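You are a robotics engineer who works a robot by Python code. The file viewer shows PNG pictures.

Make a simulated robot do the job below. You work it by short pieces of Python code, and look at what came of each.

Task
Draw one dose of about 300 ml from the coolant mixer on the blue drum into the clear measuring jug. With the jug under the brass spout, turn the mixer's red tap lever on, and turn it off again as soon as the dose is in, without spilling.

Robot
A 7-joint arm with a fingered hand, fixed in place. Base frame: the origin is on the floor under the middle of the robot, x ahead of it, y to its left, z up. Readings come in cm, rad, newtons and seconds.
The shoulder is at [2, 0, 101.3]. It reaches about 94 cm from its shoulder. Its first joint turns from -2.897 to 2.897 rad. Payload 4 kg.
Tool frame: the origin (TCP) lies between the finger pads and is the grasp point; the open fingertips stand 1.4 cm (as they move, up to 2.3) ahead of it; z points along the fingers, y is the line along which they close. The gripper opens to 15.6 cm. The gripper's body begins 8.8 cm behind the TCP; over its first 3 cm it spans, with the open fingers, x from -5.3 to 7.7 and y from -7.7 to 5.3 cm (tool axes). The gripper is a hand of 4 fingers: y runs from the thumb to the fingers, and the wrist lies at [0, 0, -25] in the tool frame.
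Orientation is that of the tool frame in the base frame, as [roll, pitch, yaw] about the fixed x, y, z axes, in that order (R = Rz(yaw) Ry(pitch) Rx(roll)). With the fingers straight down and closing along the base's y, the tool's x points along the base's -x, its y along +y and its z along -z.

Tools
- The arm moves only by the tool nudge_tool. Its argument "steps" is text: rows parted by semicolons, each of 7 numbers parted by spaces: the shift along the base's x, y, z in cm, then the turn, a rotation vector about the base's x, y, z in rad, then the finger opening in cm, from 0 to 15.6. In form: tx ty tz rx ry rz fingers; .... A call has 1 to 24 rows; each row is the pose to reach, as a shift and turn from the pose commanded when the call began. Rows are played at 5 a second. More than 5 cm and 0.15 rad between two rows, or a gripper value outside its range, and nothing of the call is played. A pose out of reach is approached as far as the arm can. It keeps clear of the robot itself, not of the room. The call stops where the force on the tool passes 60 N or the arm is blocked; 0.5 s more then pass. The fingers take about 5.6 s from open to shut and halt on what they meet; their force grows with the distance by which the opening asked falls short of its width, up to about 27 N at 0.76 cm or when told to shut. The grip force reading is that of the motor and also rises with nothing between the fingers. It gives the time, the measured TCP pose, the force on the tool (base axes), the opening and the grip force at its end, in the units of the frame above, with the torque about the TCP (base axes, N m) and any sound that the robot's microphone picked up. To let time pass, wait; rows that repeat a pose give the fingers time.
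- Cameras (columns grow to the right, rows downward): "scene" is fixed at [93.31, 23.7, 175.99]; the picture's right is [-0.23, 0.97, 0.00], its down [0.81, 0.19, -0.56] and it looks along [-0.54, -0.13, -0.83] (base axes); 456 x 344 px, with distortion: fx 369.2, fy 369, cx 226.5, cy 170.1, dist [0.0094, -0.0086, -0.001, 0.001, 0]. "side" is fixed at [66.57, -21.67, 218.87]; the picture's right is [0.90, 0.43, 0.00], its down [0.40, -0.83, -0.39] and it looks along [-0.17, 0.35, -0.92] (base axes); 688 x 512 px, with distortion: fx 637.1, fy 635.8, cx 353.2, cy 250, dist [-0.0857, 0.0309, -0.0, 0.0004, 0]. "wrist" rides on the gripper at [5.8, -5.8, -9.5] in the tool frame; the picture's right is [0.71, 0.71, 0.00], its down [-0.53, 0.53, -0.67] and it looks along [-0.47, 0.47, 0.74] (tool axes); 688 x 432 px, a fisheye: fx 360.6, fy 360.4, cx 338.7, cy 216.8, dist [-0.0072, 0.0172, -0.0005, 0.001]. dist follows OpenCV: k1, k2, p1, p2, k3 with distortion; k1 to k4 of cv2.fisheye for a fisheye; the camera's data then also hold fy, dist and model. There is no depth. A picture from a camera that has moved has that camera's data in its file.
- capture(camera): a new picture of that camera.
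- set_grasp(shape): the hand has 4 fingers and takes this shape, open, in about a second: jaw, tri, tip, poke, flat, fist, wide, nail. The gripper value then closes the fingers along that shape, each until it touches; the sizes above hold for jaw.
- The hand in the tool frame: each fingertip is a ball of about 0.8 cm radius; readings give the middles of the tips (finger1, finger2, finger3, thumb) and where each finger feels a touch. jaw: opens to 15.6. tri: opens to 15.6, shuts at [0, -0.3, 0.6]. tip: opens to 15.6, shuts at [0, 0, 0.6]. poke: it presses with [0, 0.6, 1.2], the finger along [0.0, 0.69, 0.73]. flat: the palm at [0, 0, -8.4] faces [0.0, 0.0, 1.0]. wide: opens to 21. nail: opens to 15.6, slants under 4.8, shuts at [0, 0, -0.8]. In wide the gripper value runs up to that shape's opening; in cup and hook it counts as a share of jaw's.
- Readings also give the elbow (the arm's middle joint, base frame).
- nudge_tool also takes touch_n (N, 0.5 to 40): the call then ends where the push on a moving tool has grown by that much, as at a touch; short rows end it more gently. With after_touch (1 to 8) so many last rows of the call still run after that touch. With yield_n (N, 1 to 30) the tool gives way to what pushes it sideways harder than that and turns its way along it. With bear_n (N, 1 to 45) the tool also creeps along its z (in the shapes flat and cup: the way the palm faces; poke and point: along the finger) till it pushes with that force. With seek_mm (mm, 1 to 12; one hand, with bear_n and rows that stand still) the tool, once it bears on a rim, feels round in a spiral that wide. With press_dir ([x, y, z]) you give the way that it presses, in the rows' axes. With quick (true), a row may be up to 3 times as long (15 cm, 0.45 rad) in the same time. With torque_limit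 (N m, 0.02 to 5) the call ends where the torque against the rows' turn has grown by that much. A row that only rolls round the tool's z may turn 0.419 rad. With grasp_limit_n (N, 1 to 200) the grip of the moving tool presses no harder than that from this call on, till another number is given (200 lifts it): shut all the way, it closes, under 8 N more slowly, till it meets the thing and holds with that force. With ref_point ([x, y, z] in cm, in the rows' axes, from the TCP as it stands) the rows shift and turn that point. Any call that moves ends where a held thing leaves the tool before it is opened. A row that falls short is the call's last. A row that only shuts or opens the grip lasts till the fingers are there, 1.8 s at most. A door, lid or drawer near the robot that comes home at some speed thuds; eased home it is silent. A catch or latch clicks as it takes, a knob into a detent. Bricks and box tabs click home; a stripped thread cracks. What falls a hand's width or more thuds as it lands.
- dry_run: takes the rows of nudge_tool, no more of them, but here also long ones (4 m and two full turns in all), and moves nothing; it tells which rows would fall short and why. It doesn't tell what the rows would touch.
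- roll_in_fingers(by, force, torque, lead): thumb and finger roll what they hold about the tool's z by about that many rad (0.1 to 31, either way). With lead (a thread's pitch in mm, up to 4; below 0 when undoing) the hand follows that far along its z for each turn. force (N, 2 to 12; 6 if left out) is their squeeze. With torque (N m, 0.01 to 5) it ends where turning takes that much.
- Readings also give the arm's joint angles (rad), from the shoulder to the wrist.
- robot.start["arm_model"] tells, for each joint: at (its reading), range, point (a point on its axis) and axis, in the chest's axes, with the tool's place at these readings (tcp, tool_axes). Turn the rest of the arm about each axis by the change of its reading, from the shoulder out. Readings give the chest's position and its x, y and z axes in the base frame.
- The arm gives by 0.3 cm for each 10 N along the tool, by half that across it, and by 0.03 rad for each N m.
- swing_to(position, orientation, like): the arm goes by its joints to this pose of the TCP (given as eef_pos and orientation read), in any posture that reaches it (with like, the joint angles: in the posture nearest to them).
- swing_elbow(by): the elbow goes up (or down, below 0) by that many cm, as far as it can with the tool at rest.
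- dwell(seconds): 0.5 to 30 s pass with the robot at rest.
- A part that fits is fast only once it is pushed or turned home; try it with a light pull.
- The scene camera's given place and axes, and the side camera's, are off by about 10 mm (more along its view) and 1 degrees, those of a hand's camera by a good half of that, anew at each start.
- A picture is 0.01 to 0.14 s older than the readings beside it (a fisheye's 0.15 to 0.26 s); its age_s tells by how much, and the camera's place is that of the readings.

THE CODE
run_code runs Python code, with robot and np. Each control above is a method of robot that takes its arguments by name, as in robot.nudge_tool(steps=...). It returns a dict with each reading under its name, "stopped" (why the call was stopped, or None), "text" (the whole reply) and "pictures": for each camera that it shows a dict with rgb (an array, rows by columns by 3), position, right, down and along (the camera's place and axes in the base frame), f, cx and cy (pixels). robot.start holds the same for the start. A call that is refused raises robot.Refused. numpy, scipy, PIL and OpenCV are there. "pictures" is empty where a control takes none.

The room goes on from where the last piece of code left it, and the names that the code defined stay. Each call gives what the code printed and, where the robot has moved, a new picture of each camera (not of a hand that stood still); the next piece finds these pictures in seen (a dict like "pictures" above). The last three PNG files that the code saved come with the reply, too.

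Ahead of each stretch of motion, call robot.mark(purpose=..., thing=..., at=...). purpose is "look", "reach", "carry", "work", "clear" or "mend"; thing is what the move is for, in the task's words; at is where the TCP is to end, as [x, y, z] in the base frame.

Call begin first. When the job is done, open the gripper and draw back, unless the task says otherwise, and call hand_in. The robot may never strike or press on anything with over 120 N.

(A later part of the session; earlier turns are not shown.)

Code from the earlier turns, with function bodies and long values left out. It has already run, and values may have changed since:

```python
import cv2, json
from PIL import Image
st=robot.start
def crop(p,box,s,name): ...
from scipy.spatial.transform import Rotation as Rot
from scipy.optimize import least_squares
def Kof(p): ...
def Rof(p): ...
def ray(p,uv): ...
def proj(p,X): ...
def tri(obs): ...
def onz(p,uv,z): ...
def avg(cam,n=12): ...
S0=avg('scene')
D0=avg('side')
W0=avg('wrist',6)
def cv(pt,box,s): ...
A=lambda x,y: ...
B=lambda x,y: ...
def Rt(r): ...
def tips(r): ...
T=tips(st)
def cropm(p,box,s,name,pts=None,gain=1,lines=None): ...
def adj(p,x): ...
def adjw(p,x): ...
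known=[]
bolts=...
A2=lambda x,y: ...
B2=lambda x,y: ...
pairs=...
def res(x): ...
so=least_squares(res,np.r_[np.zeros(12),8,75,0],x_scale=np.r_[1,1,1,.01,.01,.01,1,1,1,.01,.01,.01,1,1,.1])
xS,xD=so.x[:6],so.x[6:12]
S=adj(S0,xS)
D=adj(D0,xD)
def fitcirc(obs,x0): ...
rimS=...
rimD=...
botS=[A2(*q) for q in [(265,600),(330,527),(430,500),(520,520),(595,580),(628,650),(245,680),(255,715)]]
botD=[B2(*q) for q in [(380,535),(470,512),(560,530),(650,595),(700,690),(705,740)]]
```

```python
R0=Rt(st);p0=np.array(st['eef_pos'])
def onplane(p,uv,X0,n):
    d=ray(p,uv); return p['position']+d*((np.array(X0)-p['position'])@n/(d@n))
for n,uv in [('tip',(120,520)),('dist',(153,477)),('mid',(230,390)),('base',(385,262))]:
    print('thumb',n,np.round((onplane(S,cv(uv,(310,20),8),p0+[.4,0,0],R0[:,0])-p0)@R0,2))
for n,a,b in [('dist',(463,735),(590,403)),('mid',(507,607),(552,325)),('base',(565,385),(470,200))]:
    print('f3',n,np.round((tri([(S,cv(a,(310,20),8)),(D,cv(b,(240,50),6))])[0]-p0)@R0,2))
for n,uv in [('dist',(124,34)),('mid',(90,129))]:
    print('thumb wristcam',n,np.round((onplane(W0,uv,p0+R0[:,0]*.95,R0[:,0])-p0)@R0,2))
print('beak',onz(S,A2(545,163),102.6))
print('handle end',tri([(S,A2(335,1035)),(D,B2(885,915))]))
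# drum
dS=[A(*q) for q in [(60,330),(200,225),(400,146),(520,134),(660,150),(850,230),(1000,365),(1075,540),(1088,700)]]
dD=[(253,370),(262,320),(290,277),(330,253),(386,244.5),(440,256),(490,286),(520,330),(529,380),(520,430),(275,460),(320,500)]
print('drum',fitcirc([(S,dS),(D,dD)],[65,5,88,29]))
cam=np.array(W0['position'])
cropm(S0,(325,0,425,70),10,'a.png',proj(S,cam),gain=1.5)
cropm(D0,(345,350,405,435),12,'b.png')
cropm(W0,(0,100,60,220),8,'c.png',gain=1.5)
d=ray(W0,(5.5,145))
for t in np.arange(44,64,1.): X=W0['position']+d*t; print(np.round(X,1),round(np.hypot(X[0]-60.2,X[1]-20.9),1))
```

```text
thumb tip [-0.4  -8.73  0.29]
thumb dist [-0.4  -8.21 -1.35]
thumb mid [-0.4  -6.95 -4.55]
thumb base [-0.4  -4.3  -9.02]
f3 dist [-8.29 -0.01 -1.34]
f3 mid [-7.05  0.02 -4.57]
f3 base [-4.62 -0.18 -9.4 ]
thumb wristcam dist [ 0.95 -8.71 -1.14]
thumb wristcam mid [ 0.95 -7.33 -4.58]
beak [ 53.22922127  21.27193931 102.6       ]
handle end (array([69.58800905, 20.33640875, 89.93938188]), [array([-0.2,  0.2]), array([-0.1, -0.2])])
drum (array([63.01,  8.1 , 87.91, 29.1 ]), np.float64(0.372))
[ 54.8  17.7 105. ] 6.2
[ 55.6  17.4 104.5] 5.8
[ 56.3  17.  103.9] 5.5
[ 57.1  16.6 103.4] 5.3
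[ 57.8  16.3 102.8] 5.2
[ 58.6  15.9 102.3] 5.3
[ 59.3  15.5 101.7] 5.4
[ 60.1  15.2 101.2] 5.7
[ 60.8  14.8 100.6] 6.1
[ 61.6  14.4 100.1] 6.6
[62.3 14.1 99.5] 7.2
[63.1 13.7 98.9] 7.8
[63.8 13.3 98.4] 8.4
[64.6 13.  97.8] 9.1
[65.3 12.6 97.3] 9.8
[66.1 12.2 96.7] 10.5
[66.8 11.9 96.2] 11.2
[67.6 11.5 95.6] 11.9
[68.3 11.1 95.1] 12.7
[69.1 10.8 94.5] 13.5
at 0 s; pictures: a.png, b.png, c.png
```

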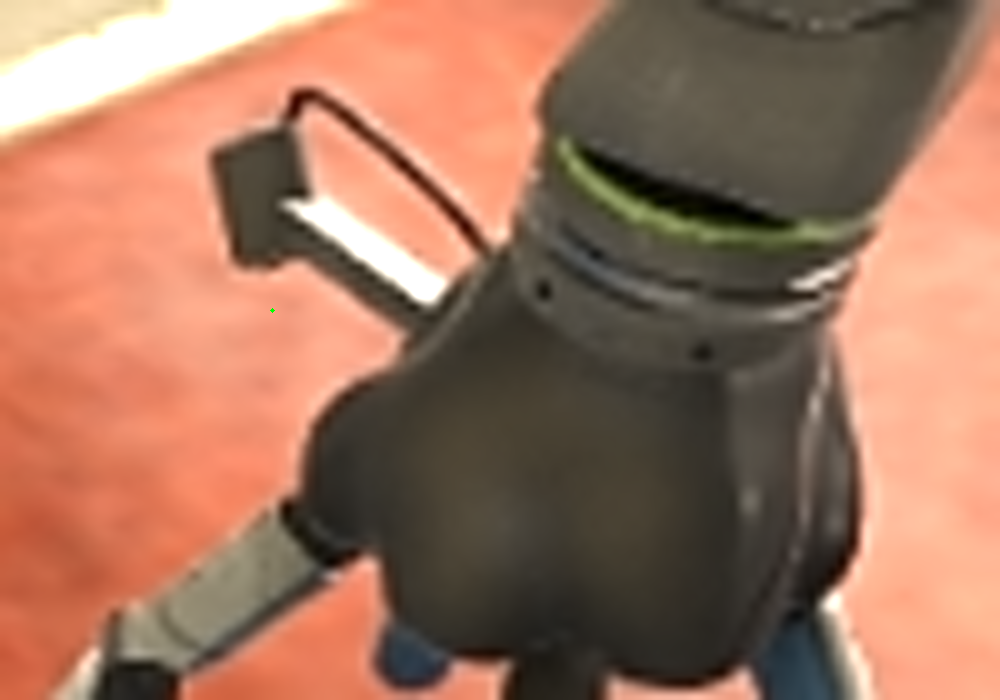

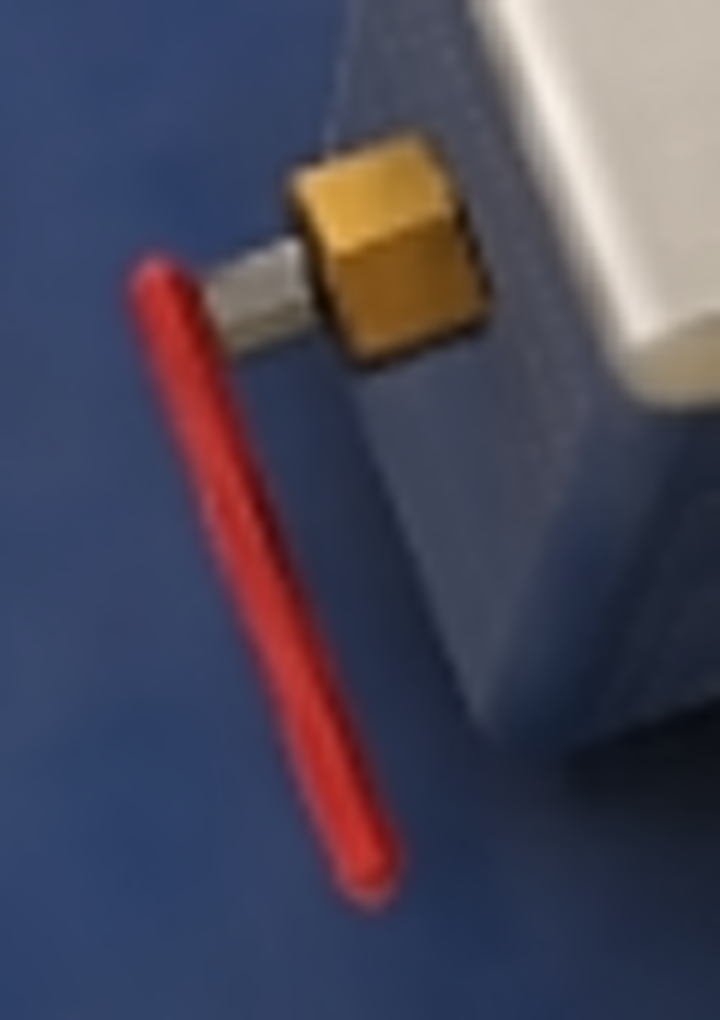

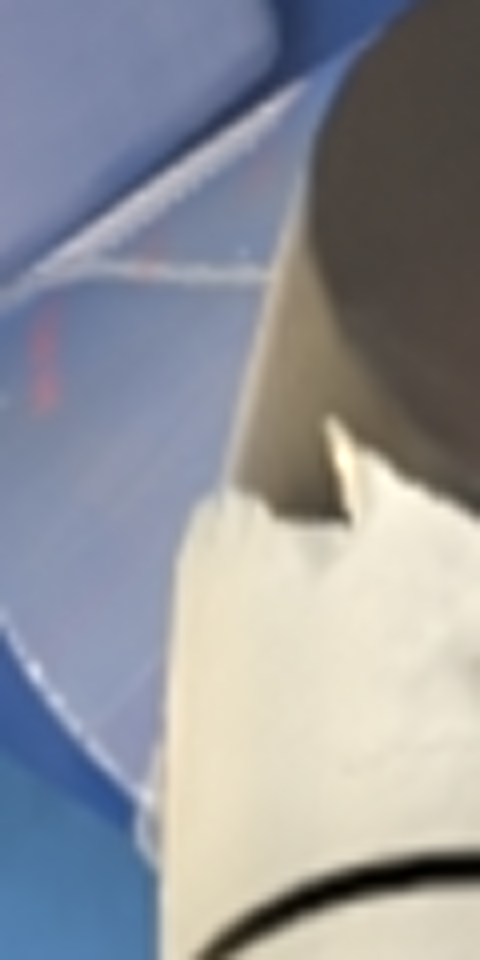

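```python
am=st['arm_model'];q0=np.array(am['at']);AP=np.array(am['point']);AX=np.array(am['axis']);AX/=np.linalg.norm(AX,axis=1)[:,None];RG=np.array(am['range']);CH=np.array(st['chest position'])
def fk(q):
    R=np.eye(3);t=np.zeros(3);pts=[]
    for i in range(7):
        pts.append(R@AP[i]+t+CH)
        Ri=Rot.from_rotvec(AX[i]*(q[i]-q0[i])).as_matrix()
        t=t+R@(AP[i]-Ri@AP[i]);R=R@Ri
    return R@np.array(am['tcp'])+t+CH,R@np.array(am['tool_axes']).T,np.array(pts)
def ik(p,R,qs):
    f=lambda q:(lambda a:np.r_[a[0]-p,30*Rot.from_matrix(a[1]@R.T).as_rotvec(),.3*(q-qs)])(fk(q))
    s=least_squares(f,np.clip(qs,RG[:,0]+1e-3,RG[:,1]-1e-3),bounds=(RG[:,0],RG[:,1]));return s.x,np.linalg.norm(s.fun[:6])
def seg(a,b,r,n=8): return np.c_[np.linspace(a,b,n),np.full(n,r)]
def hand(rad):
    L={}
    for k,(u,r) in enumerate(zip([(1,0),(0,1),(-1,0),(0,-1)],rad)):
        f=lambda a,z:[u[0]*a,u[1]*a,z]
        d=8.6-r
        J=[f(4.4,-9.3),f(7.1-.45*d,-4.55+.1*d),f(8.4-.8*d,-1.3),f(r,.6)]
        L['f%d'%(k+1)]=np.r_[seg(J[0],J[1],1.),seg(J[1],J[2],.95),seg(J[2],J[3],.8)]
    L['cam']=np.r_[seg([6.4,-6.4,-10.6],[7.2,-7.2,-11.8],1.8),seg([6.5,-6.5,-11.5],[3,-3,-11.5],1.)]
    ring=[[3.9*np.cos(a),3.9*np.sin(a),z,1.4] for a in np.arange(0,6.28,.4) for z in np.arange(-10,-26,-1.5)]
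    L['body']=np.r_[ring,[[x,y,-9.8,1.4] for x in(-2,0,2) for y in (-2,0,2)]]
    return L
SP=np.array([51.5,19.3])
spout=np.r_[seg([*SP,111.9],[*SP,117.2],.95,10),seg([*SP,117.2],[53.7,17.1,117.8],.95),seg([53.7,17.1,117.8],[62,9,115],.95,20)]
def jugpts(c):
    o=[]
    for z in np.linspace(88.1,102.6,25):
        for a in np.radians(np.arange(0,360,5)):
            r=4.85+(z-88)*(6.0-4.85)/14.6+1.1*np.exp(-((a-np.radians(176))/.3)**2)*np.clip((z-99)/3.6,0,1)
            o.append([c[0]+r*np.cos(a),c[1]+r*np.sin(a),z,0])
    return np.array(o)
from scipy.spatial.distance import cdist
def clr(H,p,R,O): return (cdist(H[:,:3]@R.T+p,O[:,:3])-H[:,3:4]-O[:,3]).min()
def gpose(c,phi,th,zc,off):
    u=np.array([np.cos(np.radians(phi)),np.sin(np.radians(phi)),0]);th=np.radians(th)
    z=-u*np.sin(th)-np.array([0,0,np.cos(th)]);y=u*np.cos(th)-np.array([0,0,np.sin(th)])
    return np.array([c[0],c[1],zc])+off*u-.6*z,np.c_[np.cross(y,z),y,z]
JC=np.array([60.2,20.9]);JP=jugpts(JC)
Hc=hand([6.4,8.6,6.4,6.0]);Ho=hand([7.7,8.6,7.7,7.7])
for phi in (105,112,120):
  for th,zc,off in [(40,98.5,.6),(45,98.5,1.),(45,97.7,1.),(50,98.5,1.3)]:
    p,R=gpose(JC,phi,th,zc,off);p2,_=gpose(SP,phi,th,zc+.5,off)
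    q,e=ik(p,R,q0)
    print(phi,th,zc,off,'ik',np.round(q,2),round(e,2))
    print('   jug open',{k:round(float(clr(h,p,R,JP)),1) for k,h in Ho.items()})
    print('   spout start',{k:round(float(clr(h,p,R,spout)),1) for k,h in Ho.items()},'end',{k:round(float(clr(h,p2,R,spout)),1) for k,h in Hc.items()})
```

```text
105 40 98.5 0.6 ik [-0.46  0.98  0.41  0.68  2.17 -1.82  1.96] 0.01
   jug open {'f1': 0.0, 'f2': 1.1, 'f3': 0.7, 'f4': 0.3, 'cam': 6.1, 'body': 2.4}
   spout start {'f1': 7.5, 'f2': 13.7, 'f3': 13.8, 'f4': 7.7, 'cam': 0.1, 'body': 6.0} end {'f1': 7.9, 'f2': 11.2, 'f3': 7.9, 'f4': 2.1, 'cam': 4.3, 'body': 2.7}
105 45 98.5 1.0 ik [-0.52  1.03  0.36  0.64  2.12 -1.85  1.95] 0.02
   jug open {'f1': 0.5, 'f2': 1.1, 'f3': 1.1, 'f4': 1.3, 'cam': 5.9, 'body': 2.6}
   spout start {'f1': 8.4, 'f2': 14.7, 'f3': 14.4, 'f4': 8.0, 'cam': 1.5, 'body': 7.0} end {'f1': 8.9, 'f2': 12.4, 'f3': 8.9, 'f4': 2.8, 'cam': 5.0, 'body': 4.0}
105 45 97.7 1.0 ik [-0.51  1.03  0.36  0.66  2.12 -1.84  1.97] 0.02
   jug open {'f1': 0.8, 'f2': 1.1, 'f3': 1.2, 'f4': 0.8, 'cam': 5.1, 'body': 2.0}
   spout start {'f1': 9.0, 'f2': 15.1, 'f3': 14.8, 'f4': 8.3, 'cam': 1.6, 'body': 7.4} end {'f1': 9.4, 'f2': 12.9, 'f3': 9.4, 'f4': 3.5, 'cam': 5.1, 'body': 4.4}
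105 50 98.5 1.3 ik [-0.57  1.07  0.31  0.59  2.07 -1.88  1.94] 0.02
   jug open {'f1': 0.9, 'f2': 0.9, 'f3': 1.3, 'f4': 2.2, 'cam': 5.8, 'body': 2.8}
   spout start {'f1': 9.2, 'f2': 15.6, 'f3': 15.1, 'f4': 8.1, 'cam': 2.9, 'body': 8.0} end {'f1': 9.9, 'f2': 13.4, 'f3': 9.9, 'f4': 3.3, 'cam': 5.9, 'body': 5.2}
112 40 98.5 0.6 ik [-0.41  0.88  0.46  0.88  2.14 -1.71  1.95] 0.01
   jug open {'f1': -0.2, 'f2': 1.2, 'f3': 0.7, 'f4': 0.3, 'cam': 6.1, 'body': 2.4}
   spout start {'f1': 6.9, 'f2': 13.0, 'f3': 13.3, 'f4': 7.4, 'cam': -0.8, 'body': 5.4} end {'f1': 7.9, 'f2': 11.2, 'f3': 7.9, 'f4': 2.1, 'cam': 4.3, 'body': 2.7}
112 45 98.5 1.0 ik [-0.46  0.91  0.42  0.87  2.09 -1.73  1.96] 0.01
   jug open {'f1': 0.3, 'f2': 1.1, 'f3': 1.1, 'f4': 1.3, 'cam': 5.9, 'body': 2.6}
   spout start {'f1': 7.8, 'f2': 13.9, 'f3': 13.9, 'f4': 7.7, 'cam': 0.5, 'body': 6.2} end {'f1': 8.9, 'f2': 12.4, 'f3': 8.9, 'f4': 2.8, 'cam': 5.0, 'body': 4.0}
112 45 97.7 1.0 ik [-0.46  0.91  0.42  0.89  2.09 -1.72  1.98] 0.01
   jug open {'f1': 0.6, 'f2': 1.2, 'f3': 1.2, 'f4': 0.9, 'cam': 5.1, 'body': 2.0}
   spout start {'f1': 8.4, 'f2': 14.4, 'f3': 14.2, 'f4': 8.0, 'cam': 0.5, 'body': 6.7} end {'f1': 9.4, 'f2': 12.9, 'f3': 9.4, 'f4': 3.5, 'cam': 5.1, 'body': 4.4}
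112 50 98.5 1.3 ik [-0.51  0.93  0.38  0.86  2.04 -1.76  1.98] 0.01
   jug open {'f1': 0.8, 'f2': 0.9, 'f3': 1.4, 'f4': 2.2, 'cam': 5.8, 'body': 2.8}
   spout start {'f1': 8.6, 'f2': 14.8, 'f3': 14.5, 'f4': 7.9, 'cam': 1.9, 'body': 7.2} end {'f1': 9.9, 'f2': 13.4, 'f3': 9.9, 'f4': 3.3, 'cam': 5.9, 'body': 5.2}
120 40 98.5 0.6 ik [-0.35  0.79  0.51  1.06  2.12 -1.59  1.91] 0.0
   jug open {'f1': -0.3, 'f2': 1.1, 'f3': 0.7, 'f4': 0.3, 'cam': 6.1, 'body': 2.4}
   spout start {'f1': 6.1, 'f2': 12.1, 'f3': 12.6, 'f4': 6.9, 'cam': -1.6, 'body': 4.5} end {'f1': 7.9, 'f2': 11.2, 'f3': 7.9, 'f4': 2.1, 'cam': 4.3, 'body': 2.7}
120 45 98.5 1.0 ik [-0.4   0.8   0.47  1.07  2.06 -1.61  1.94] 0.0
   jug open {'f1': 0.1, 'f2': 1.1, 'f3': 1.1, 'f4': 1.3, 'cam': 5.9, 'body': 2.6}
   spout start {'f1': 7.1, 'f2': 13.1, 'f3': 13.2, 'f4': 7.2, 'cam': -0.7, 'body': 5.4} end {'f1': 8.9, 'f2': 12.4, 'f3': 8.9, 'f4': 2.8, 'cam': 5.0, 'body': 4.0}
120 45 97.7 1.0 ik [-0.4   0.81  0.47  1.08  2.06 -1.6   1.96] 0.0
   jug open {'f1': 0.3, 'f2': 1.1, 'f3': 1.2, 'f4': 0.8, 'cam': 5.1, 'body': 2.0}
   spout start {'f1': 7.7, 'f2': 13.6, 'f3': 13.5, 'f4': 7.5, 'cam': -0.7, 'body': 5.8} end {'f1': 9.4, 'f2': 12.9, 'f3': 9.4, 'f4': 3.5, 'cam': 5.1, 'body': 4.4}
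120 50 98.5 1.3 ik [-0.45  0.82  0.44  1.08  2.   -1.64  1.98] 0.0
   jug open {'f1': 0.6, 'f2': 0.9, 'f3': 1.3, 'f4': 2.2, 'cam': 5.7, 'body': 2.8}
   spout start {'f1': 7.9, 'f2': 14.0, 'f3': 13.8, 'f4': 7.4, 'cam': 0.6, 'body': 6.3} end {'f1': 9.9, 'f2': 13.4, 'f3': 9.9, 'f4': 3.3, 'cam': 5.9, 'body': 5.2}
at 0 s; pictures: none, as the robot has not moved
```

```python
from scipy.special import comb
def bez(P,s):
    P=np.array(P,float);n=len(P)-1
    return sum(comb(n,i)*(s**i*(1-s)**(n-i))[:,None]*P[i] for i in range(n+1))
def ease(n): s=np.arange(1,n+1)/n; return s*s*(3-2*s)
def slerp(Ra,Rb,s):
    v=Rot.from_matrix(Rb@Ra.T).as_rotvec(); return [Rot.from_rotvec(v*t).as_matrix()@Ra for t in s]
cp,cR=p0.copy(),R0.copy()
def rows(ps,Rs,gs):
    gs=np.broadcast_to(gs,len(ps))
    return '; '.join(' '.join('%.4f'%v for v in [*(p-cp),*Rot.from_matrix(R@cR.T).as_rotvec(),g]) for p,R,g in zip(ps,Rs,gs))
def go(ps,Rs,gs,quiet=False,**kw):
    global cp,cR,last
    last=robot.nudge_tool(steps=rows(ps,Rs,gs),**kw)
    if not quiet: print(last['text'])
    if last['stopped'] is None: cp,cR=np.array(ps[-1]),Rs[-1]
    else: cp,cR=np.array(last['eef_pos']),Rt(last)
    return last
gp,gR=gpose(JC,109,48,98.0,1.2)
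pre=gp-8*gR[:,2]
s=ease(16)
ps=bez([cp,pre-9*gR[:,2]+[0,3,0],pre],s);Rs=slerp(cR,gR,s)
Hf=hand([8.6]*4);HA=np.vstack(list(Hf.values()))
for p,R in list(zip(ps,Rs))+[(gp-t*gR[:,2],gR) for t in (6,4,3,2,1,0)]: print(np.round(p,1),round(clr(HA,p,R,spout),1),round(clr(HA,p,R,JP),1))
print(robot.dry_run(steps=rows(list(ps)+[gp],Rs+[gR],15.6))['text'])
```

```text
[ 28.3  39.7 119.7] 23.5 28.3
[ 30.   39.5 119. ] 22.4 26.8
[ 32.6  39.3 118.1] 20.1 24.6
[ 35.7  38.9 116.8] 17.1 22.1
[ 39.2  38.3 115.4] 13.9 19.3
[ 42.7  37.6 113.9] 10.9 16.6
[ 46.1  36.7 112.3] 8.4 14.1
[ 49.1  35.7 110.8] 6.7 11.8
[ 51.7  34.5 109.3] 5.9 10.0
[ 53.8  33.3 108. ] 5.9 8.8
[ 55.3  32.  106.8] 6.2 7.6
[ 56.4  30.8 105.7] 6.6 6.6
[ 57.1  29.7 104.9] 6.9 5.7
[ 57.5  28.9 104.3] 7.1 4.6
[ 57.7  28.3 103.9] 7.1 4.0
[ 57.7  28.1 103.8] 7.1 3.8
[ 58.2  26.7 102.4] 6.0 2.6
[ 58.7  25.3 101.1] 4.5 2.2
[ 58.9  24.6 100.4] 3.8 2.0
[59.2 23.9 99.7] 3.1 1.7
[59.4 23.2 99.1] 2.5 1.5
[59.7 22.5 98.4] 1.8 1.0
would fall short: row 6, 7, 8, 9, 10, 11, 12, 13, 14, 15, 16 (row 6: joint 5, 6 at its end (1 is at the shoulder); short by 2.9 cm and 0.052 rad; another posture of the arm reaches the last pose)
fingertips at the last pose, as now bent (base frame): [[51.6, 19.2, 98.0], [57.9, 27.4, 91.6], [67.9, 24.8, 98.0], [61.6, 16.6, 104.4]]
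at 0 s; pictures: scene, wrist, side
```

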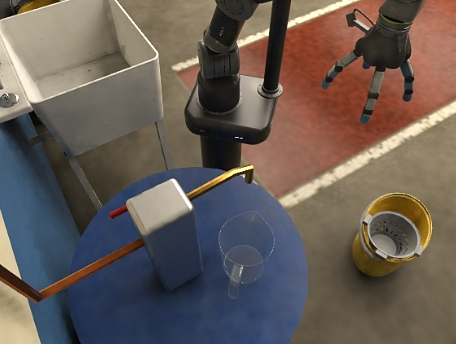

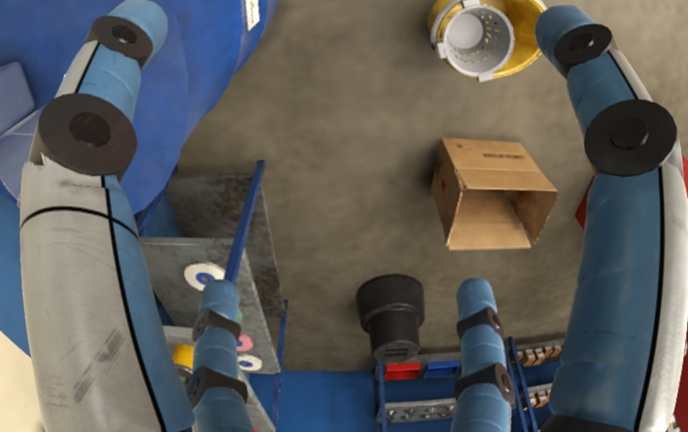

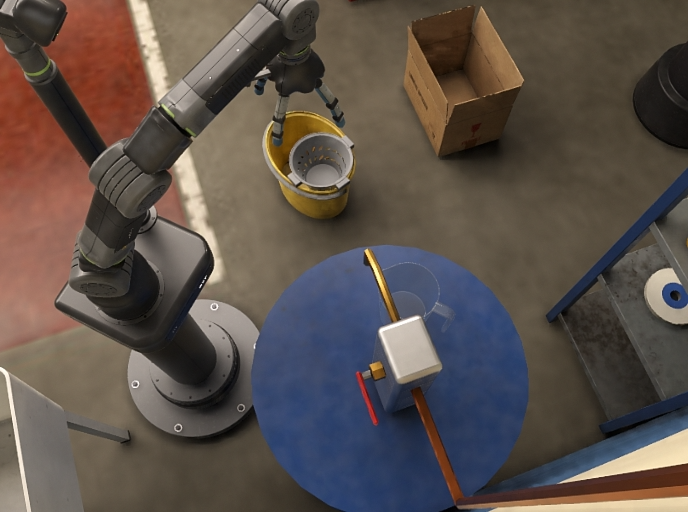

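```python
def chk(ps,Rs,q,obs,H=None,show=True):
    H=HA if H is None else H
    for p,R in zip(ps,Rs):
        q,e=ik(p,R,q)
        if show: print(np.round(p,1),np.round(q,2),round(e,2),[round(float(clr(H,p,R,o)),1) for o in obs])
    return q
chk(ps[1::2],Rs[1::2],q0,[spout,JP])
for phi in (109,112):
    gp,gR=gpose(JC,phi,48,98.0,1.2)
    pre=gp-7*gR[:,2]
    ps=bez([cp,[46,32,105],pre],s);Rs=slerp(cR,gR,s**1.3)
    print(phi);chk(list(ps[1::2])+[gp],Rs[1::2]+[gR],q0,[spout,JP])
    print(robot.dry_run(steps=rows(list(ps)+[gp],Rs+[gR],15.6))['text'])
```

```text
[ 30.   39.5 119. ] [-0.48  0.45  0.84  0.94  2.78 -1.91  2.71] 0.0 [22.4, 26.8]
[ 35.7  38.9 116.8] [-0.56  0.6   0.77  0.75  2.62 -2.    2.57] 0.01 [17.1, 22.1]
[ 42.7  37.6 113.9] [-0.82  0.73  0.06  0.54  2.86 -2.01  2.23] 0.79 [10.9, 16.6]
[ 49.1  35.7 110.8] [-0.83  0.89 -0.16  0.39  2.86 -2.01  2.03] 1.92 [6.7, 11.8]
[ 53.8  33.3 108. ] [-0.82  1.04 -0.34  0.26  2.86 -2.01  1.86] 2.32 [5.9, 8.8]
[ 56.4  30.8 105.7] [-0.8   1.13 -0.39  0.22  2.77 -1.99  1.76] 1.88 [6.6, 6.6]
[ 57.5  28.9 104.3] [-0.8   1.17 -0.42  0.22  2.72 -1.96  1.7 ] 1.0 [7.1, 4.6]
[ 57.7  28.1 103.8] [-0.79  1.19 -0.44  0.22  2.7  -1.96  1.68] 0.54 [7.1, 3.8]
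109
[ 29.2  39.1 118.6] [-0.42  0.39  0.86  1.03  2.83 -1.85  2.71] 0.0 [22.4, 26.8]
[ 33.2  37.4 115.6] [-0.38  0.43  0.83  1.06  2.77 -1.83  2.63] 0.0 [18.6, 21.8]
[ 38.6  35.2 111.8] [-0.39  0.53  0.77  1.03  2.65 -1.84  2.51] 0.0 [12.5, 15.5]
[ 44.4  32.8 108.2] [-0.44  0.67  0.69  0.93  2.47 -1.89  2.37] 0.0 [6.4, 9.5]
[ 49.8  30.6 105.6] [-0.52  0.82  0.59  0.77  2.29 -1.94  2.2 ] 0.0 [2.8, 5.2]
[ 54.1  28.9 104. ] [-0.59  0.96  0.49  0.58  2.13 -1.97  2.01] 0.01 [4.0, 3.5]
[ 56.9  27.8 103.3] [-0.66  1.11  0.4   0.35  2.02 -2.    1.83] 0.02 [6.2, 3.6]
[ 58.   27.4 103.1] [-0.69  1.19  0.36  0.22  1.97 -2.    1.74] 0.17 [6.7, 3.1]
[59.7 22.5 98.4] [-0.5   0.98  0.4   0.78  2.05 -1.8   1.98] 0.01 [1.8, 1.0]
would fall short: row 16 (row 16: joint 6 at its end (1 is at the shoulder); short by 0.3 cm and 0.0 rad; another posture of the arm reaches the last pose)
fingertips at the last pose, as now bent (base frame): [[51.6, 19.2, 98.0], [57.9, 27.4, 91.6], [67.9, 24.8, 98.0], [61.6, 16.6, 104.4]]
112
[ 29.2  39.1 118.6] [-0.42  0.39  0.86  1.03  2.83 -1.85  2.71] 0.0 [22.4, 26.8]
[ 33.2  37.4 115.6] [-0.38  0.43  0.83  1.06  2.77 -1.83  2.62] 0.0 [18.6, 21.8]
[ 38.6  35.2 111.8] [-0.39  0.53  0.78  1.04  2.65 -1.84  2.5 ] 0.0 [12.5, 15.5]
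[ 44.3  32.8 108.2] [-0.43  0.65  0.7   0.95  2.47 -1.87  2.36] 0.0 [6.3, 9.6]
[ 49.6  30.6 105.6] [-0.5   0.79  0.61  0.82  2.29 -1.91  2.19] 0.0 [2.7, 5.5]
[ 53.8  28.8 104. ] [-0.56  0.91  0.51  0.69  2.14 -1.93  2.03] 0.0 [3.9, 3.7]
[ 56.6  27.7 103.3] [-0.6   0.99  0.44  0.59  2.03 -1.92  1.91] 0.0 [6.1, 3.7]
[ 57.6  27.2 103.1] [-0.62  1.03  0.42  0.55  1.99 -1.92  1.86] 0.0 [6.2, 3.0]
[59.6 22.4 98.4] [-0.47  0.93  0.43  0.87  2.03 -1.75  1.99] 0.01 [1.4, 1.0]
every row is in reach
fingertips at the last pose, as now bent (base frame): [[51.7, 18.8, 98.0], [57.5, 27.3, 91.6], [67.6, 25.2, 98.0], [61.8, 16.7, 104.4]]
at 0 s; pictures: scene, wrist, side
```

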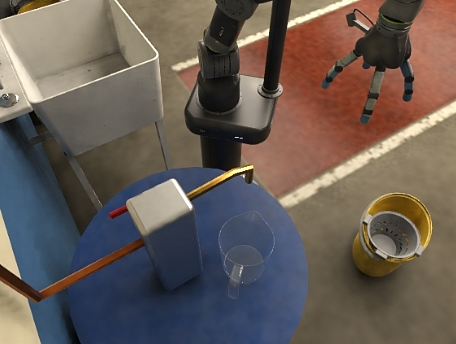

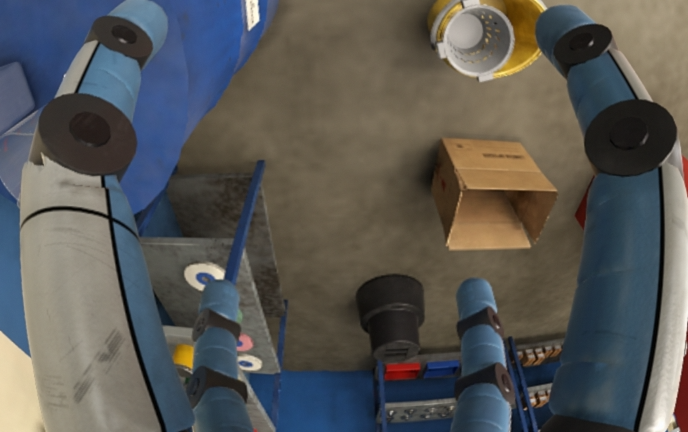

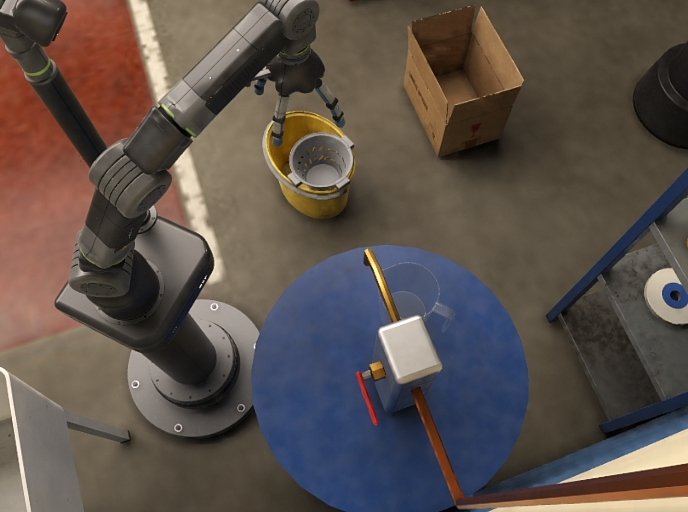

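```python
gp,gR=gpose(JC,112,50,98.2,1.3)
pre=gp-6.5*gR[:,2]
ps=bez([cp,[47,33,104],pre],s);Rs=slerp(cR,gR,s**1.3)
print(min(clr(HA,p,R,spout) for p,R in zip(ps,Rs)),min(clr(HA,p,R,JP) for p,R in zip(ps,Rs)))
t=robot.dry_run(steps=rows(list(ps)+[gp],Rs+[gR],15.6))['text'];print(t)
if 'every row' in t:
    robot.mark(purpose='reach',thing='clear measuring jug',at=[float(v) for v in gp])
    r=robot.set_grasp(shape='tri');print(r['text'])
    if np.abs(np.array(r['fingertips'])-np.array(st['fingertips'])).max()<.6:
        r1=go(ps,Rs,[15.6]*12+[15.0]*4)
```

```text
3.3646455193778912 2.9334711182704387
every row is in reach
fingertips at the last pose, as now bent (base frame): [[51.7, 18.8, 98.2], [57.6, 27.2, 91.6], [67.6, 25.3, 98.2], [61.7, 17.0, 104.8]]
t: 0.9
eef_pos: [27.66, 39.75, 119.89]
orientation: [3.138, 0.0, -3.141]
ft_force: [0.4, 0.0, -0.3]
ft_torque: [0.0, -0.01, -0.02]
grip_width: 15.59
grip_force: 0.0
shape: tri
fingertips: [[8.58, 0.01, 0.52], [-0.02, 8.62, 0.6], [-8.59, 0.05, 0.62], [-0.05, -8.67, 0.64]]
joint angles: [-0.452, 0.387, 0.866, 0.993, 2.834, -1.874, 2.756]
elbow: [13.61, 9.06, 130.58]
chest position: [0.02, 0.1, 101.3]
chest axes: [[1.0, 0.0, 0.0], [0.0, 1.0, 0.0], [0.0, 0.0, 1.0]]
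t: 4.6
eef_pos: [57.55, 27.13, 102.77]
orientation: [-2.265, -0.002, -2.762]
ft_force: [-0.3, -0.2, -0.2]
ft_torque: [0.0, -0.02, 0.03]
grip_width: 14.95
grip_force: 0.0
shape: tri
fingertips: [[8.33, 0.0, 0.72], [-0.01, 8.14, 0.7], [-8.26, -0.02, 0.75], [0.0, -8.21, 0.62]]
joint angles: [-0.627, 1.044, 0.421, 0.555, 1.957, -1.932, 1.869]
elbow: [25.35, 18.81, 114.92]
joints allow a turn about the tool's z of: [1.047, -4.887]
chest position: [0.02, 0.1, 101.3]
chest axes: [[1.0, 0.0, 0.0], [0.0, 1.0, 0.0], [0.0, 0.0, 1.0]]
at 5 s; pictures: scene, wrist, side
```

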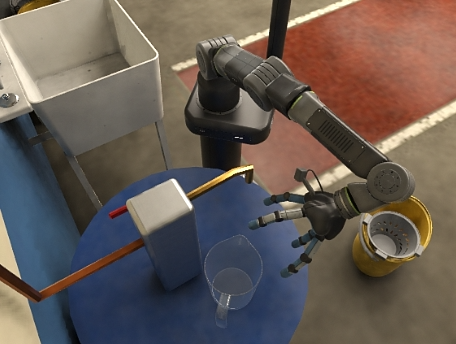

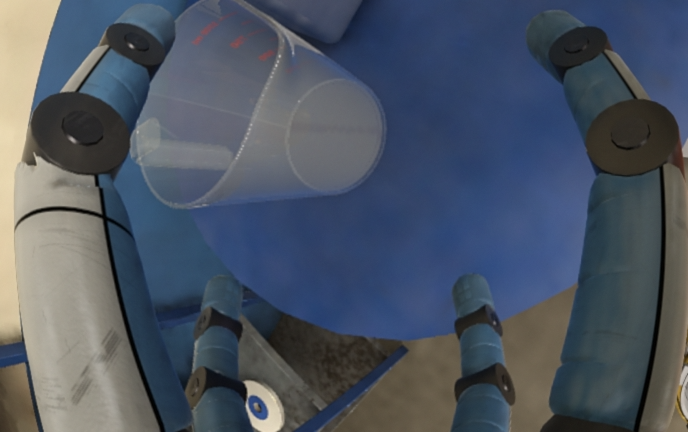

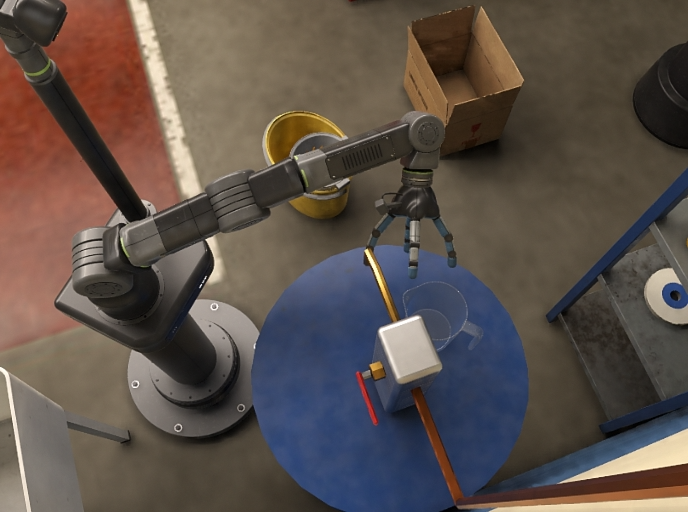

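```python
S1=avg('scene');D1=avg('side');W1=avg('wrist',8)
T1=tips(r1);print(T1)
cropm(S1,(195,180,330,335),7,'a.png',proj(S,T1))
cropm(D1,(355,230,490,360),8,'b.png',proj(D,T1))
cropm(W1,(110,0,410,230),4,'c.png',gain=1.3)
```

```text
[[ 50.0171707   23.529074   102.32602391]
 [ 55.81649072  31.46608604  96.06604569]
 [ 65.43946926  29.64305291 102.289022  ]
 [ 59.68383939  21.81315026 108.68323416]]
at 5 s; pictures: a.png, b.png, c.png
```

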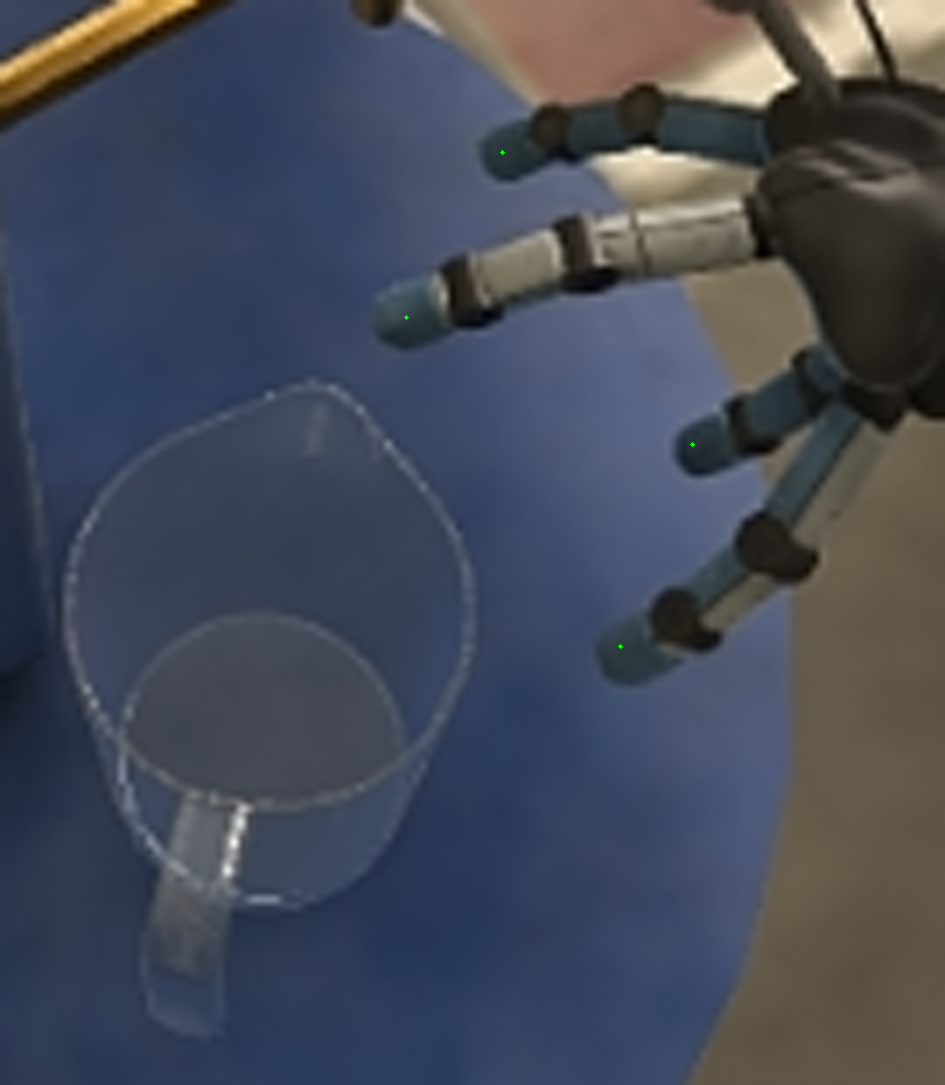

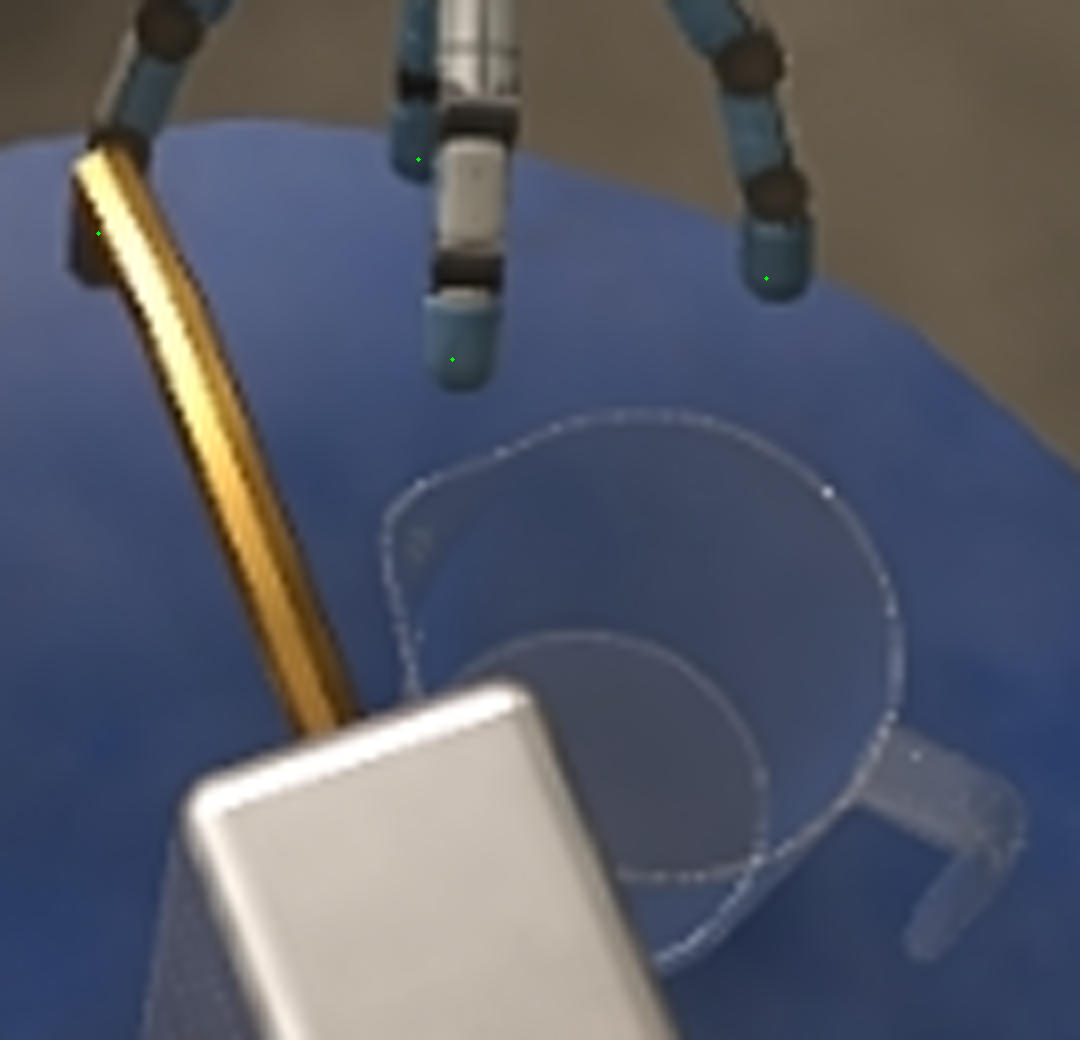

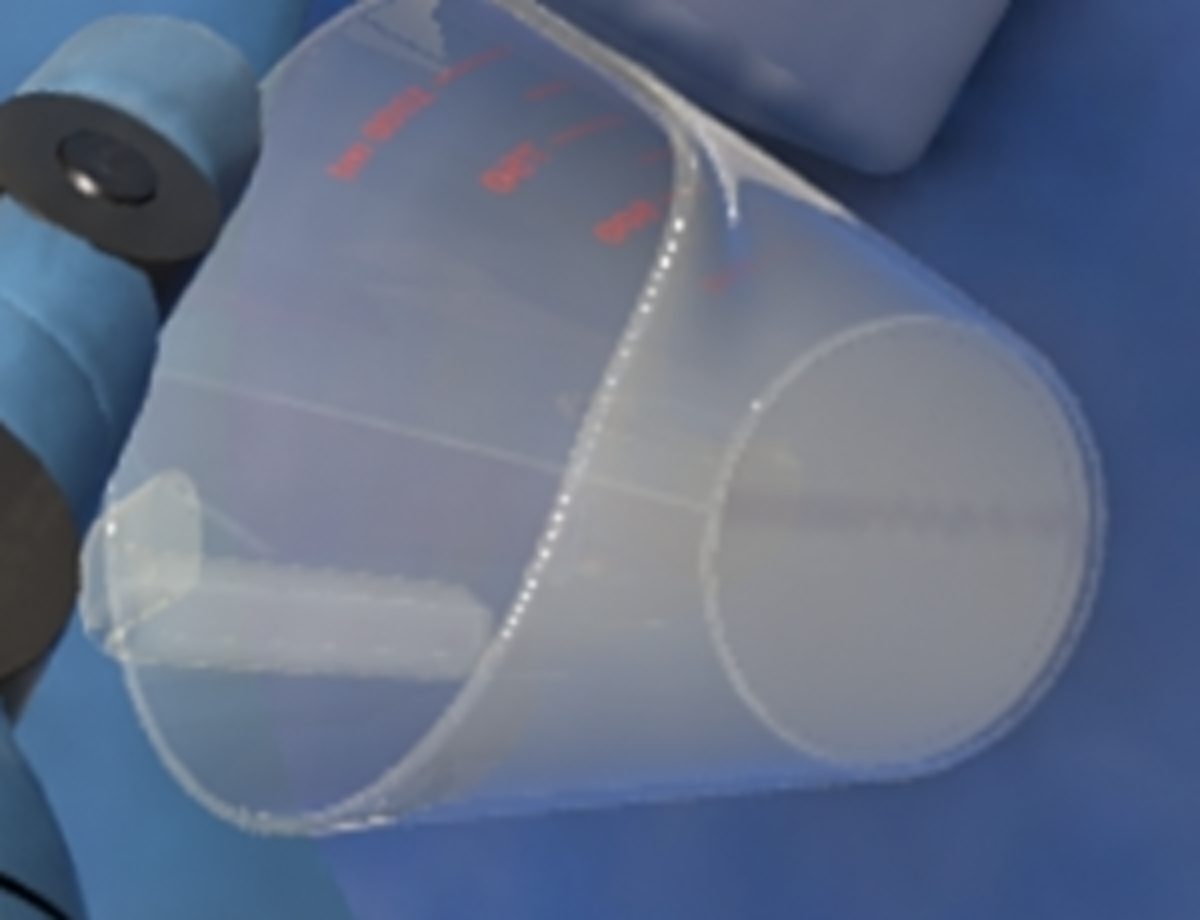

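```python
A3=lambda x,y: cv((x,y),(195,180),7); B3=lambda x,y: cv((x,y),(355,230),8); C3=lambda x,y: cv((x,y),(110,0),4)
for i,uv in zip([0,1,2,3],[(508,153),(703,447),(629,654),(406,317)]): known.append(('S',T1[i],A3(*uv),.5))
for i,uv in zip([1,2,3],[(423,152),(777,268),(461,358)]): known.append(('D',T1[i],B3(*uv),.5))
pairs.append((A3(243,805),B3(890,725),.6))
so=least_squares(res,so.x,x_scale=np.r_[1,1,1,.01,.01,.01,1,1,1,.01,.01,.01,1,1,.1]);print(np.round(so.x,3),np.abs(so.fun).max())
xS,xD=so.x[:6],so.x[6:12];S=adj(S0,xS);D=adj(D0,xD)
PX=np.array([tri([(S,a),(D,b)])[0] for a,b,_ in pairs]);print(np.round(PX,2))
rimS1=[A3(*q) for q in [(130,472),(85,525),(68,600),(88,690),(125,745),(185,790),(280,806),(350,793),(405,757),(455,685),(471,600),(452,525)]]
rimD1=[B3(*q) for q in [(600,416),(660,414),(750,437),(827,491),(880,570),(899,660),(880,745),(835,810),(757,860),(690,878),(630,875)]]
botS1=[A3(*q) for q in [(125,710),(175,641),(260,615),(335,636),(385,685),(403,745),(122,770)]]
botD1=[B3(*q) for q in [(490,655),(570,633),(650,645),(720,695),(760,770),(762,830)]]
print('rim0',fitcirc([(S,rimS),(D,rimD)],[58,20,97,6]),'bot0',fitcirc([(S,botS),(D,botD)],[58,20,85,5]))
print('rim',fitcirc([(S,rimS1),(D,rimD1)],[58,20,97,6]),'bot',fitcirc([(S,botS1),(D,botD1)],[58,20,85,5]))
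print('drum',fitcirc([(S,dS),(D,dD)],[65,5,88,29]))
rimW1=[C3(*q) for q in [(300,55),(350,10),(112,528),(120,645),(160,750),(230,815),(300,828),(380,800),(450,725),(507,632)]]
botW1=[C3(*q) for q in [(757,405),(716,500),(708,580),(735,680),(800,748),(880,768),(1000,712),(1065,615),(1088,510),(1060,400),(985,332),(915,318),(830,342)]]
print('W rim',fitcirc([(S,rimS1),(D,rimD1),(W1,rimW1)],[58,20,97,6]),'bot',fitcirc([(S,botS1),(D,botD1),(W1,botW1)],[58,20,85,5]))
print('beak',onz(S,A3(320,384),102.6),onz(D,B3(395,505),102.6))
print('mixer foot',onz(S,A(563,655),88),onz(S,A(395,757),88),onz(W1,C3(895,172),88))
```

```text
[ 4.6600e-01  3.1000e-02  4.3000e-01 -4.0000e-03  1.6000e-02  1.0000e-03
  3.2700e-01 -8.4000e-01 -1.7700e-01  3.0000e-03 -9.0000e-03 -8.0000e-03
  7.6600e+00  8.4658e+01 -1.0000e-01] 1.3438287544881788
[[ 5.1220e+01  1.9320e+01  1.1715e+02]
 [ 5.1520e+01  1.9040e+01  1.1169e+02]
 [ 6.4830e+01 -6.1200e+00  1.1034e+02]
 [ 5.9310e+01  6.3500e+00  1.2004e+02]
 [ 6.4360e+01  1.1420e+01  1.1991e+02]
 [ 7.0730e+01  4.9200e+00  1.1965e+02]
 [ 6.5570e+01 -1.1000e-01  1.1987e+02]
 [ 6.5740e+01  2.1060e+01  1.0192e+02]
 [ 6.5600e+01  1.9230e+01  1.0160e+02]
 [ 4.2300e+00  6.7910e+01  2.7720e+01]
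 [ 1.9530e+01  7.4280e+01  2.6370e+01]
 [ 1.4220e+01  8.9740e+01  2.7090e+01]
 [ 7.2340e+01  1.9840e+01  1.0256e+02]]
rim0 (array([ 60.02,  20.72, 102.57,   5.92]), np.float64(0.05)) bot0 (array([60.1 , 20.69, 88.73,  4.7 ]), np.float64(0.048))
rim (array([ 66.47,  19.33, 102.62,   5.86]), np.float64(0.059)) bot (array([66.5 , 19.24, 88.64,  4.75]), np.float64(0.048))
drum (array([62.78,  7.79, 88.15, 29.02]), np.float64(0.366))
W rim (array([ 66.4 ,  19.26, 102.82,   5.92]), np.float64(0.123)) bot (array([66.41, 19.11, 88.49,  4.84]), np.float64(0.124))
beak [ 59.40538066  19.29995105 102.6       ] [ 59.40498082  19.88782406 102.6       ]
mixer foot [64.13491901 11.29678832 88.        ] [70.67811995  4.89051051 88.        ] [64.67296892 10.36124927 88.        ]
at 5 s; pictures: none, as the robot has not moved
```

```python
def hand(rad):
    L={}
    for k,(u,r) in enumerate(zip([(1,0),(0,1),(-1,0),(0,-1)],rad)):
        a=np.arcsin((r-4.4)/10.75)
        f=lambda l,b:[u[0]*(4.4+l*np.sin(a+b)),u[1]*(4.4+l*np.sin(a+b)),-9.3+l*np.cos(a+b)]
        J=[f(0,0),f(5.46,.115),f(8.94,.063),f(10.75,0)]
        L['f%d'%(k+1)]=np.r_[seg(J[0],J[1],.9),seg(J[1],J[2],.85)[:-2]]
        L['t%d'%(k+1)]=seg(J[2],J[3],.8,4)
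    L['cam']=np.r_[seg([6.4,-6.4,-10.6],[7.2,-7.2,-11.8],1.8),seg([6.5,-6.5,-11.5],[3,-3,-11.5],1.)]
    ring=[[(3.9 if z>-14 else 3.2)*np.cos(a),(3.9 if z>-14 else 3.2)*np.sin(a),z,1.4] for a in np.arange(0,6.28,.4) for z in np.arange(-10,-28,-1.5)]
    L['body']=np.r_[ring,[[x,y,-9.8,1.4] for x in(-2,0,2) for y in (-2,0,2)]]
    return L
allh=lambda rad:np.vstack(list(hand(rad).values()))
def gpose(c,phi,th,zc,off):
    u=np.array([np.cos(np.radians(phi)),np.sin(np.radians(phi)),0]);th=np.radians(th)
    z=-u*np.sin(th)-np.array([0,0,np.cos(th)]);x=-u*np.cos(th)+np.array([0,0,np.sin(th)])
    return np.array([c[0],c[1],zc])+off*u-1.28*z,np.c_[x,np.cross(z,x),z]
SP=np.array([51.4,19.15])
spout=np.r_[seg([*SP,112.2],[*SP,117.2],.95,10),seg([*SP,117.2],[53.6,17.,117.8],.95),seg([53.6,17.,117.8],[61.85,8.9,115],.95,20)]
mc=[(59.0,6.4),(64.4,11.7),(71.0,4.9),(65.6,-.4)]
mixer=np.vstack([seg([*mc[i],z],[*mc[(i+1)%4],z],0,12) for i in range(4) for z in np.arange(88,120.5,.8)])
JC=np.array([66.45,19.25]);JP=jugpts(JC)
Hc=hand([11.5,6.3,11.5,6.3]);Ho=allh([11.5,8.6,11.5,8.6]);HcA=allh([11.5,6.3,11.5,6.3])
q1=np.array(r1['joint angles'])
for phi in (118,124,132):
  for th,zc,off in [(45,97.3,1.),(50,97.5,.7),(50,97.5,1.1),(54,98.2,1.)]:
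    p,R=gpose(JC,phi,th,zc,off);p2,_=gpose(SP,phi,th,zc+.7,off)
    q,e=ik(p,R,q1-np.r_[np.zeros(6),1.57])
    print(phi,th,zc,off,'ik',np.round(q,2),round(e,2),'low',round(((Ho[:,:3]@R.T+p)[:,2]-Ho[:,3]).min(),1),'mixer',round(clr(Ho,p,R,mixer),1),'spout',round(clr(Ho,p,R,spout),1),round(clr(HcA,p2,R,spout),1))
    print('   jug',{k:round(float(clr(h,p,R,JP)),1) for k,h in Hc.items()})
```

```text
118 45 97.3 1.0 ik [-0.43  1.04  0.46  0.65  1.98 -1.67  0.2 ] 0.0 low 90.1 mixer 4.4 spout 8.5 1.5
   jug {'f1': 4.4, 't1': 3.9, 'f2': 0.2, 't2': 0.0, 'f3': 4.8, 't3': 5.0, 'f4': 0.5, 't4': 0.0, 'cam': 5.4, 'body': 2.4}
118 50 97.5 0.7 ik [-0.46  1.05  0.42  0.67  1.93 -1.68  0.22] 0.0 low 89.5 mixer 4.6 spout 9.0 1.3
   jug {'f1': 4.2, 't1': 4.7, 'f2': 0.2, 't2': -0.0, 'f3': 4.9, 't3': 4.2, 'f4': 0.4, 't4': -0.0, 'cam': 5.2, 'body': 2.4}
118 50 97.5 1.1 ik [-0.46  1.05  0.42  0.67  1.93 -1.68  0.23] 0.0 low 89.5 mixer 4.7 spout 9.1 1.3
   jug {'f1': 4.2, 't1': 4.8, 'f2': 0.4, 't2': 0.0, 'f3': 5.3, 't3': 4.6, 'f4': 0.6, 't4': 0.0, 'cam': 5.4, 'body': 2.7}
118 54 98.2 1.0 ik [-0.49  1.06  0.39  0.67  1.89 -1.69  0.23] 0.0 low 89.6 mixer 4.9 spout 9.3 0.5
   jug {'f1': 4.6, 't1': 6.0, 'f2': 0.2, 't2': -0.1, 'f3': 4.9, 't3': 3.9, 'f4': 0.6, 't4': -0.0, 'cam': 5.9, 'body': 3.1}
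124 45 97.3 1.0 ik [-0.37  0.93  0.48  0.87  1.98 -1.56  0.21] 0.01 low 90.1 mixer 5.0 spout 7.5 1.5
   jug {'f1': 4.4, 't1': 3.9, 'f2': 0.2, 't2': 0.0, 'f3': 4.8, 't3': 5.0, 'f4': 0.5, 't4': 0.0, 'cam': 5.4, 'body': 2.4}
124 50 97.5 0.7 ik [-0.4   0.93  0.44  0.89  1.93 -1.57  0.25] 0.01 low 89.5 mixer 5.1 spout 7.9 1.3
   jug {'f1': 4.2, 't1': 4.7, 'f2': 0.2, 't2': 0.0, 'f3': 4.8, 't3': 4.2, 'f4': 0.4, 't4': -0.0, 'cam': 5.2, 'body': 2.4}
124 50 97.5 1.1 ik [-0.41  0.93  0.44  0.89  1.93 -1.57  0.25] 0.01 low 89.5 mixer 5.2 spout 8.0 1.3
   jug {'f1': 4.2, 't1': 4.8, 'f2': 0.4, 't2': 0.0, 'f3': 5.2, 't3': 4.6, 'f4': 0.6, 't4': 0.0, 'cam': 5.4, 'body': 2.7}
124 54 98.2 1.0 ik [-0.44  0.93  0.41  0.9   1.88 -1.58  0.27] 0.01 low 89.6 mixer 5.3 spout 8.2 0.5
   jug {'f1': 4.6, 't1': 6.0, 'f2': 0.3, 't2': -0.1, 'f3': 4.9, 't3': 3.9, 'f4': 0.6, 't4': -0.0, 'cam': 5.9, 'body': 3.1}
132 45 97.3 1.0 ik [-0.31  0.82  0.51  1.07  1.97 -1.43  0.19] 0.01 low 90.1 mixer 5.0 spout 6.2 1.5
   jug {'f1': 4.4, 't1': 3.9, 'f2': 0.2, 't2': 0.0, 'f3': 4.8, 't3': 5.0, 'f4': 0.5, 't4': 0.0, 'cam': 5.4, 'body': 2.4}
132 50 97.5 0.7 ik [-0.34  0.82  0.47  1.11  1.91 -1.43  0.25] 0.01 low 89.5 mixer 4.8 spout 6.5 1.3
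   jug {'f1': 4.2, 't1': 4.7, 'f2': 0.3, 't2': -0.0, 'f3': 4.9, 't3': 4.2, 'f4': 0.4, 't4': -0.0, 'cam': 5.2, 'body': 2.4}
132 50 97.5 1.1 ik [-0.35  0.82  0.47  1.11  1.91 -1.43  0.25] 0.01 low 89.5 mixer 5.2 spout 6.5 1.3
   jug {'f1': 4.2, 't1': 4.8, 'f2': 0.5, 't2': 0.0, 'f3': 5.3, 't3': 4.6, 'f4': 0.6, 't4': 0.0, 'cam': 5.4, 'body': 2.7}
132 54 98.2 1.0 ik [-0.37  0.81  0.44  1.13  1.86 -1.44  0.28] 0.01 low 89.6 mixer 5.1 spout 6.6 0.5
   jug {'f1': 4.6, 't1': 6.0, 'f2': 0.4, 't2': -0.0, 'f3': 4.9, 't3': 3.9, 'f4': 0.6, 't4': -0.1, 'cam': 5.9, 'body': 3.1}
at 5 s; pictures: none, as the robot has not moved
```

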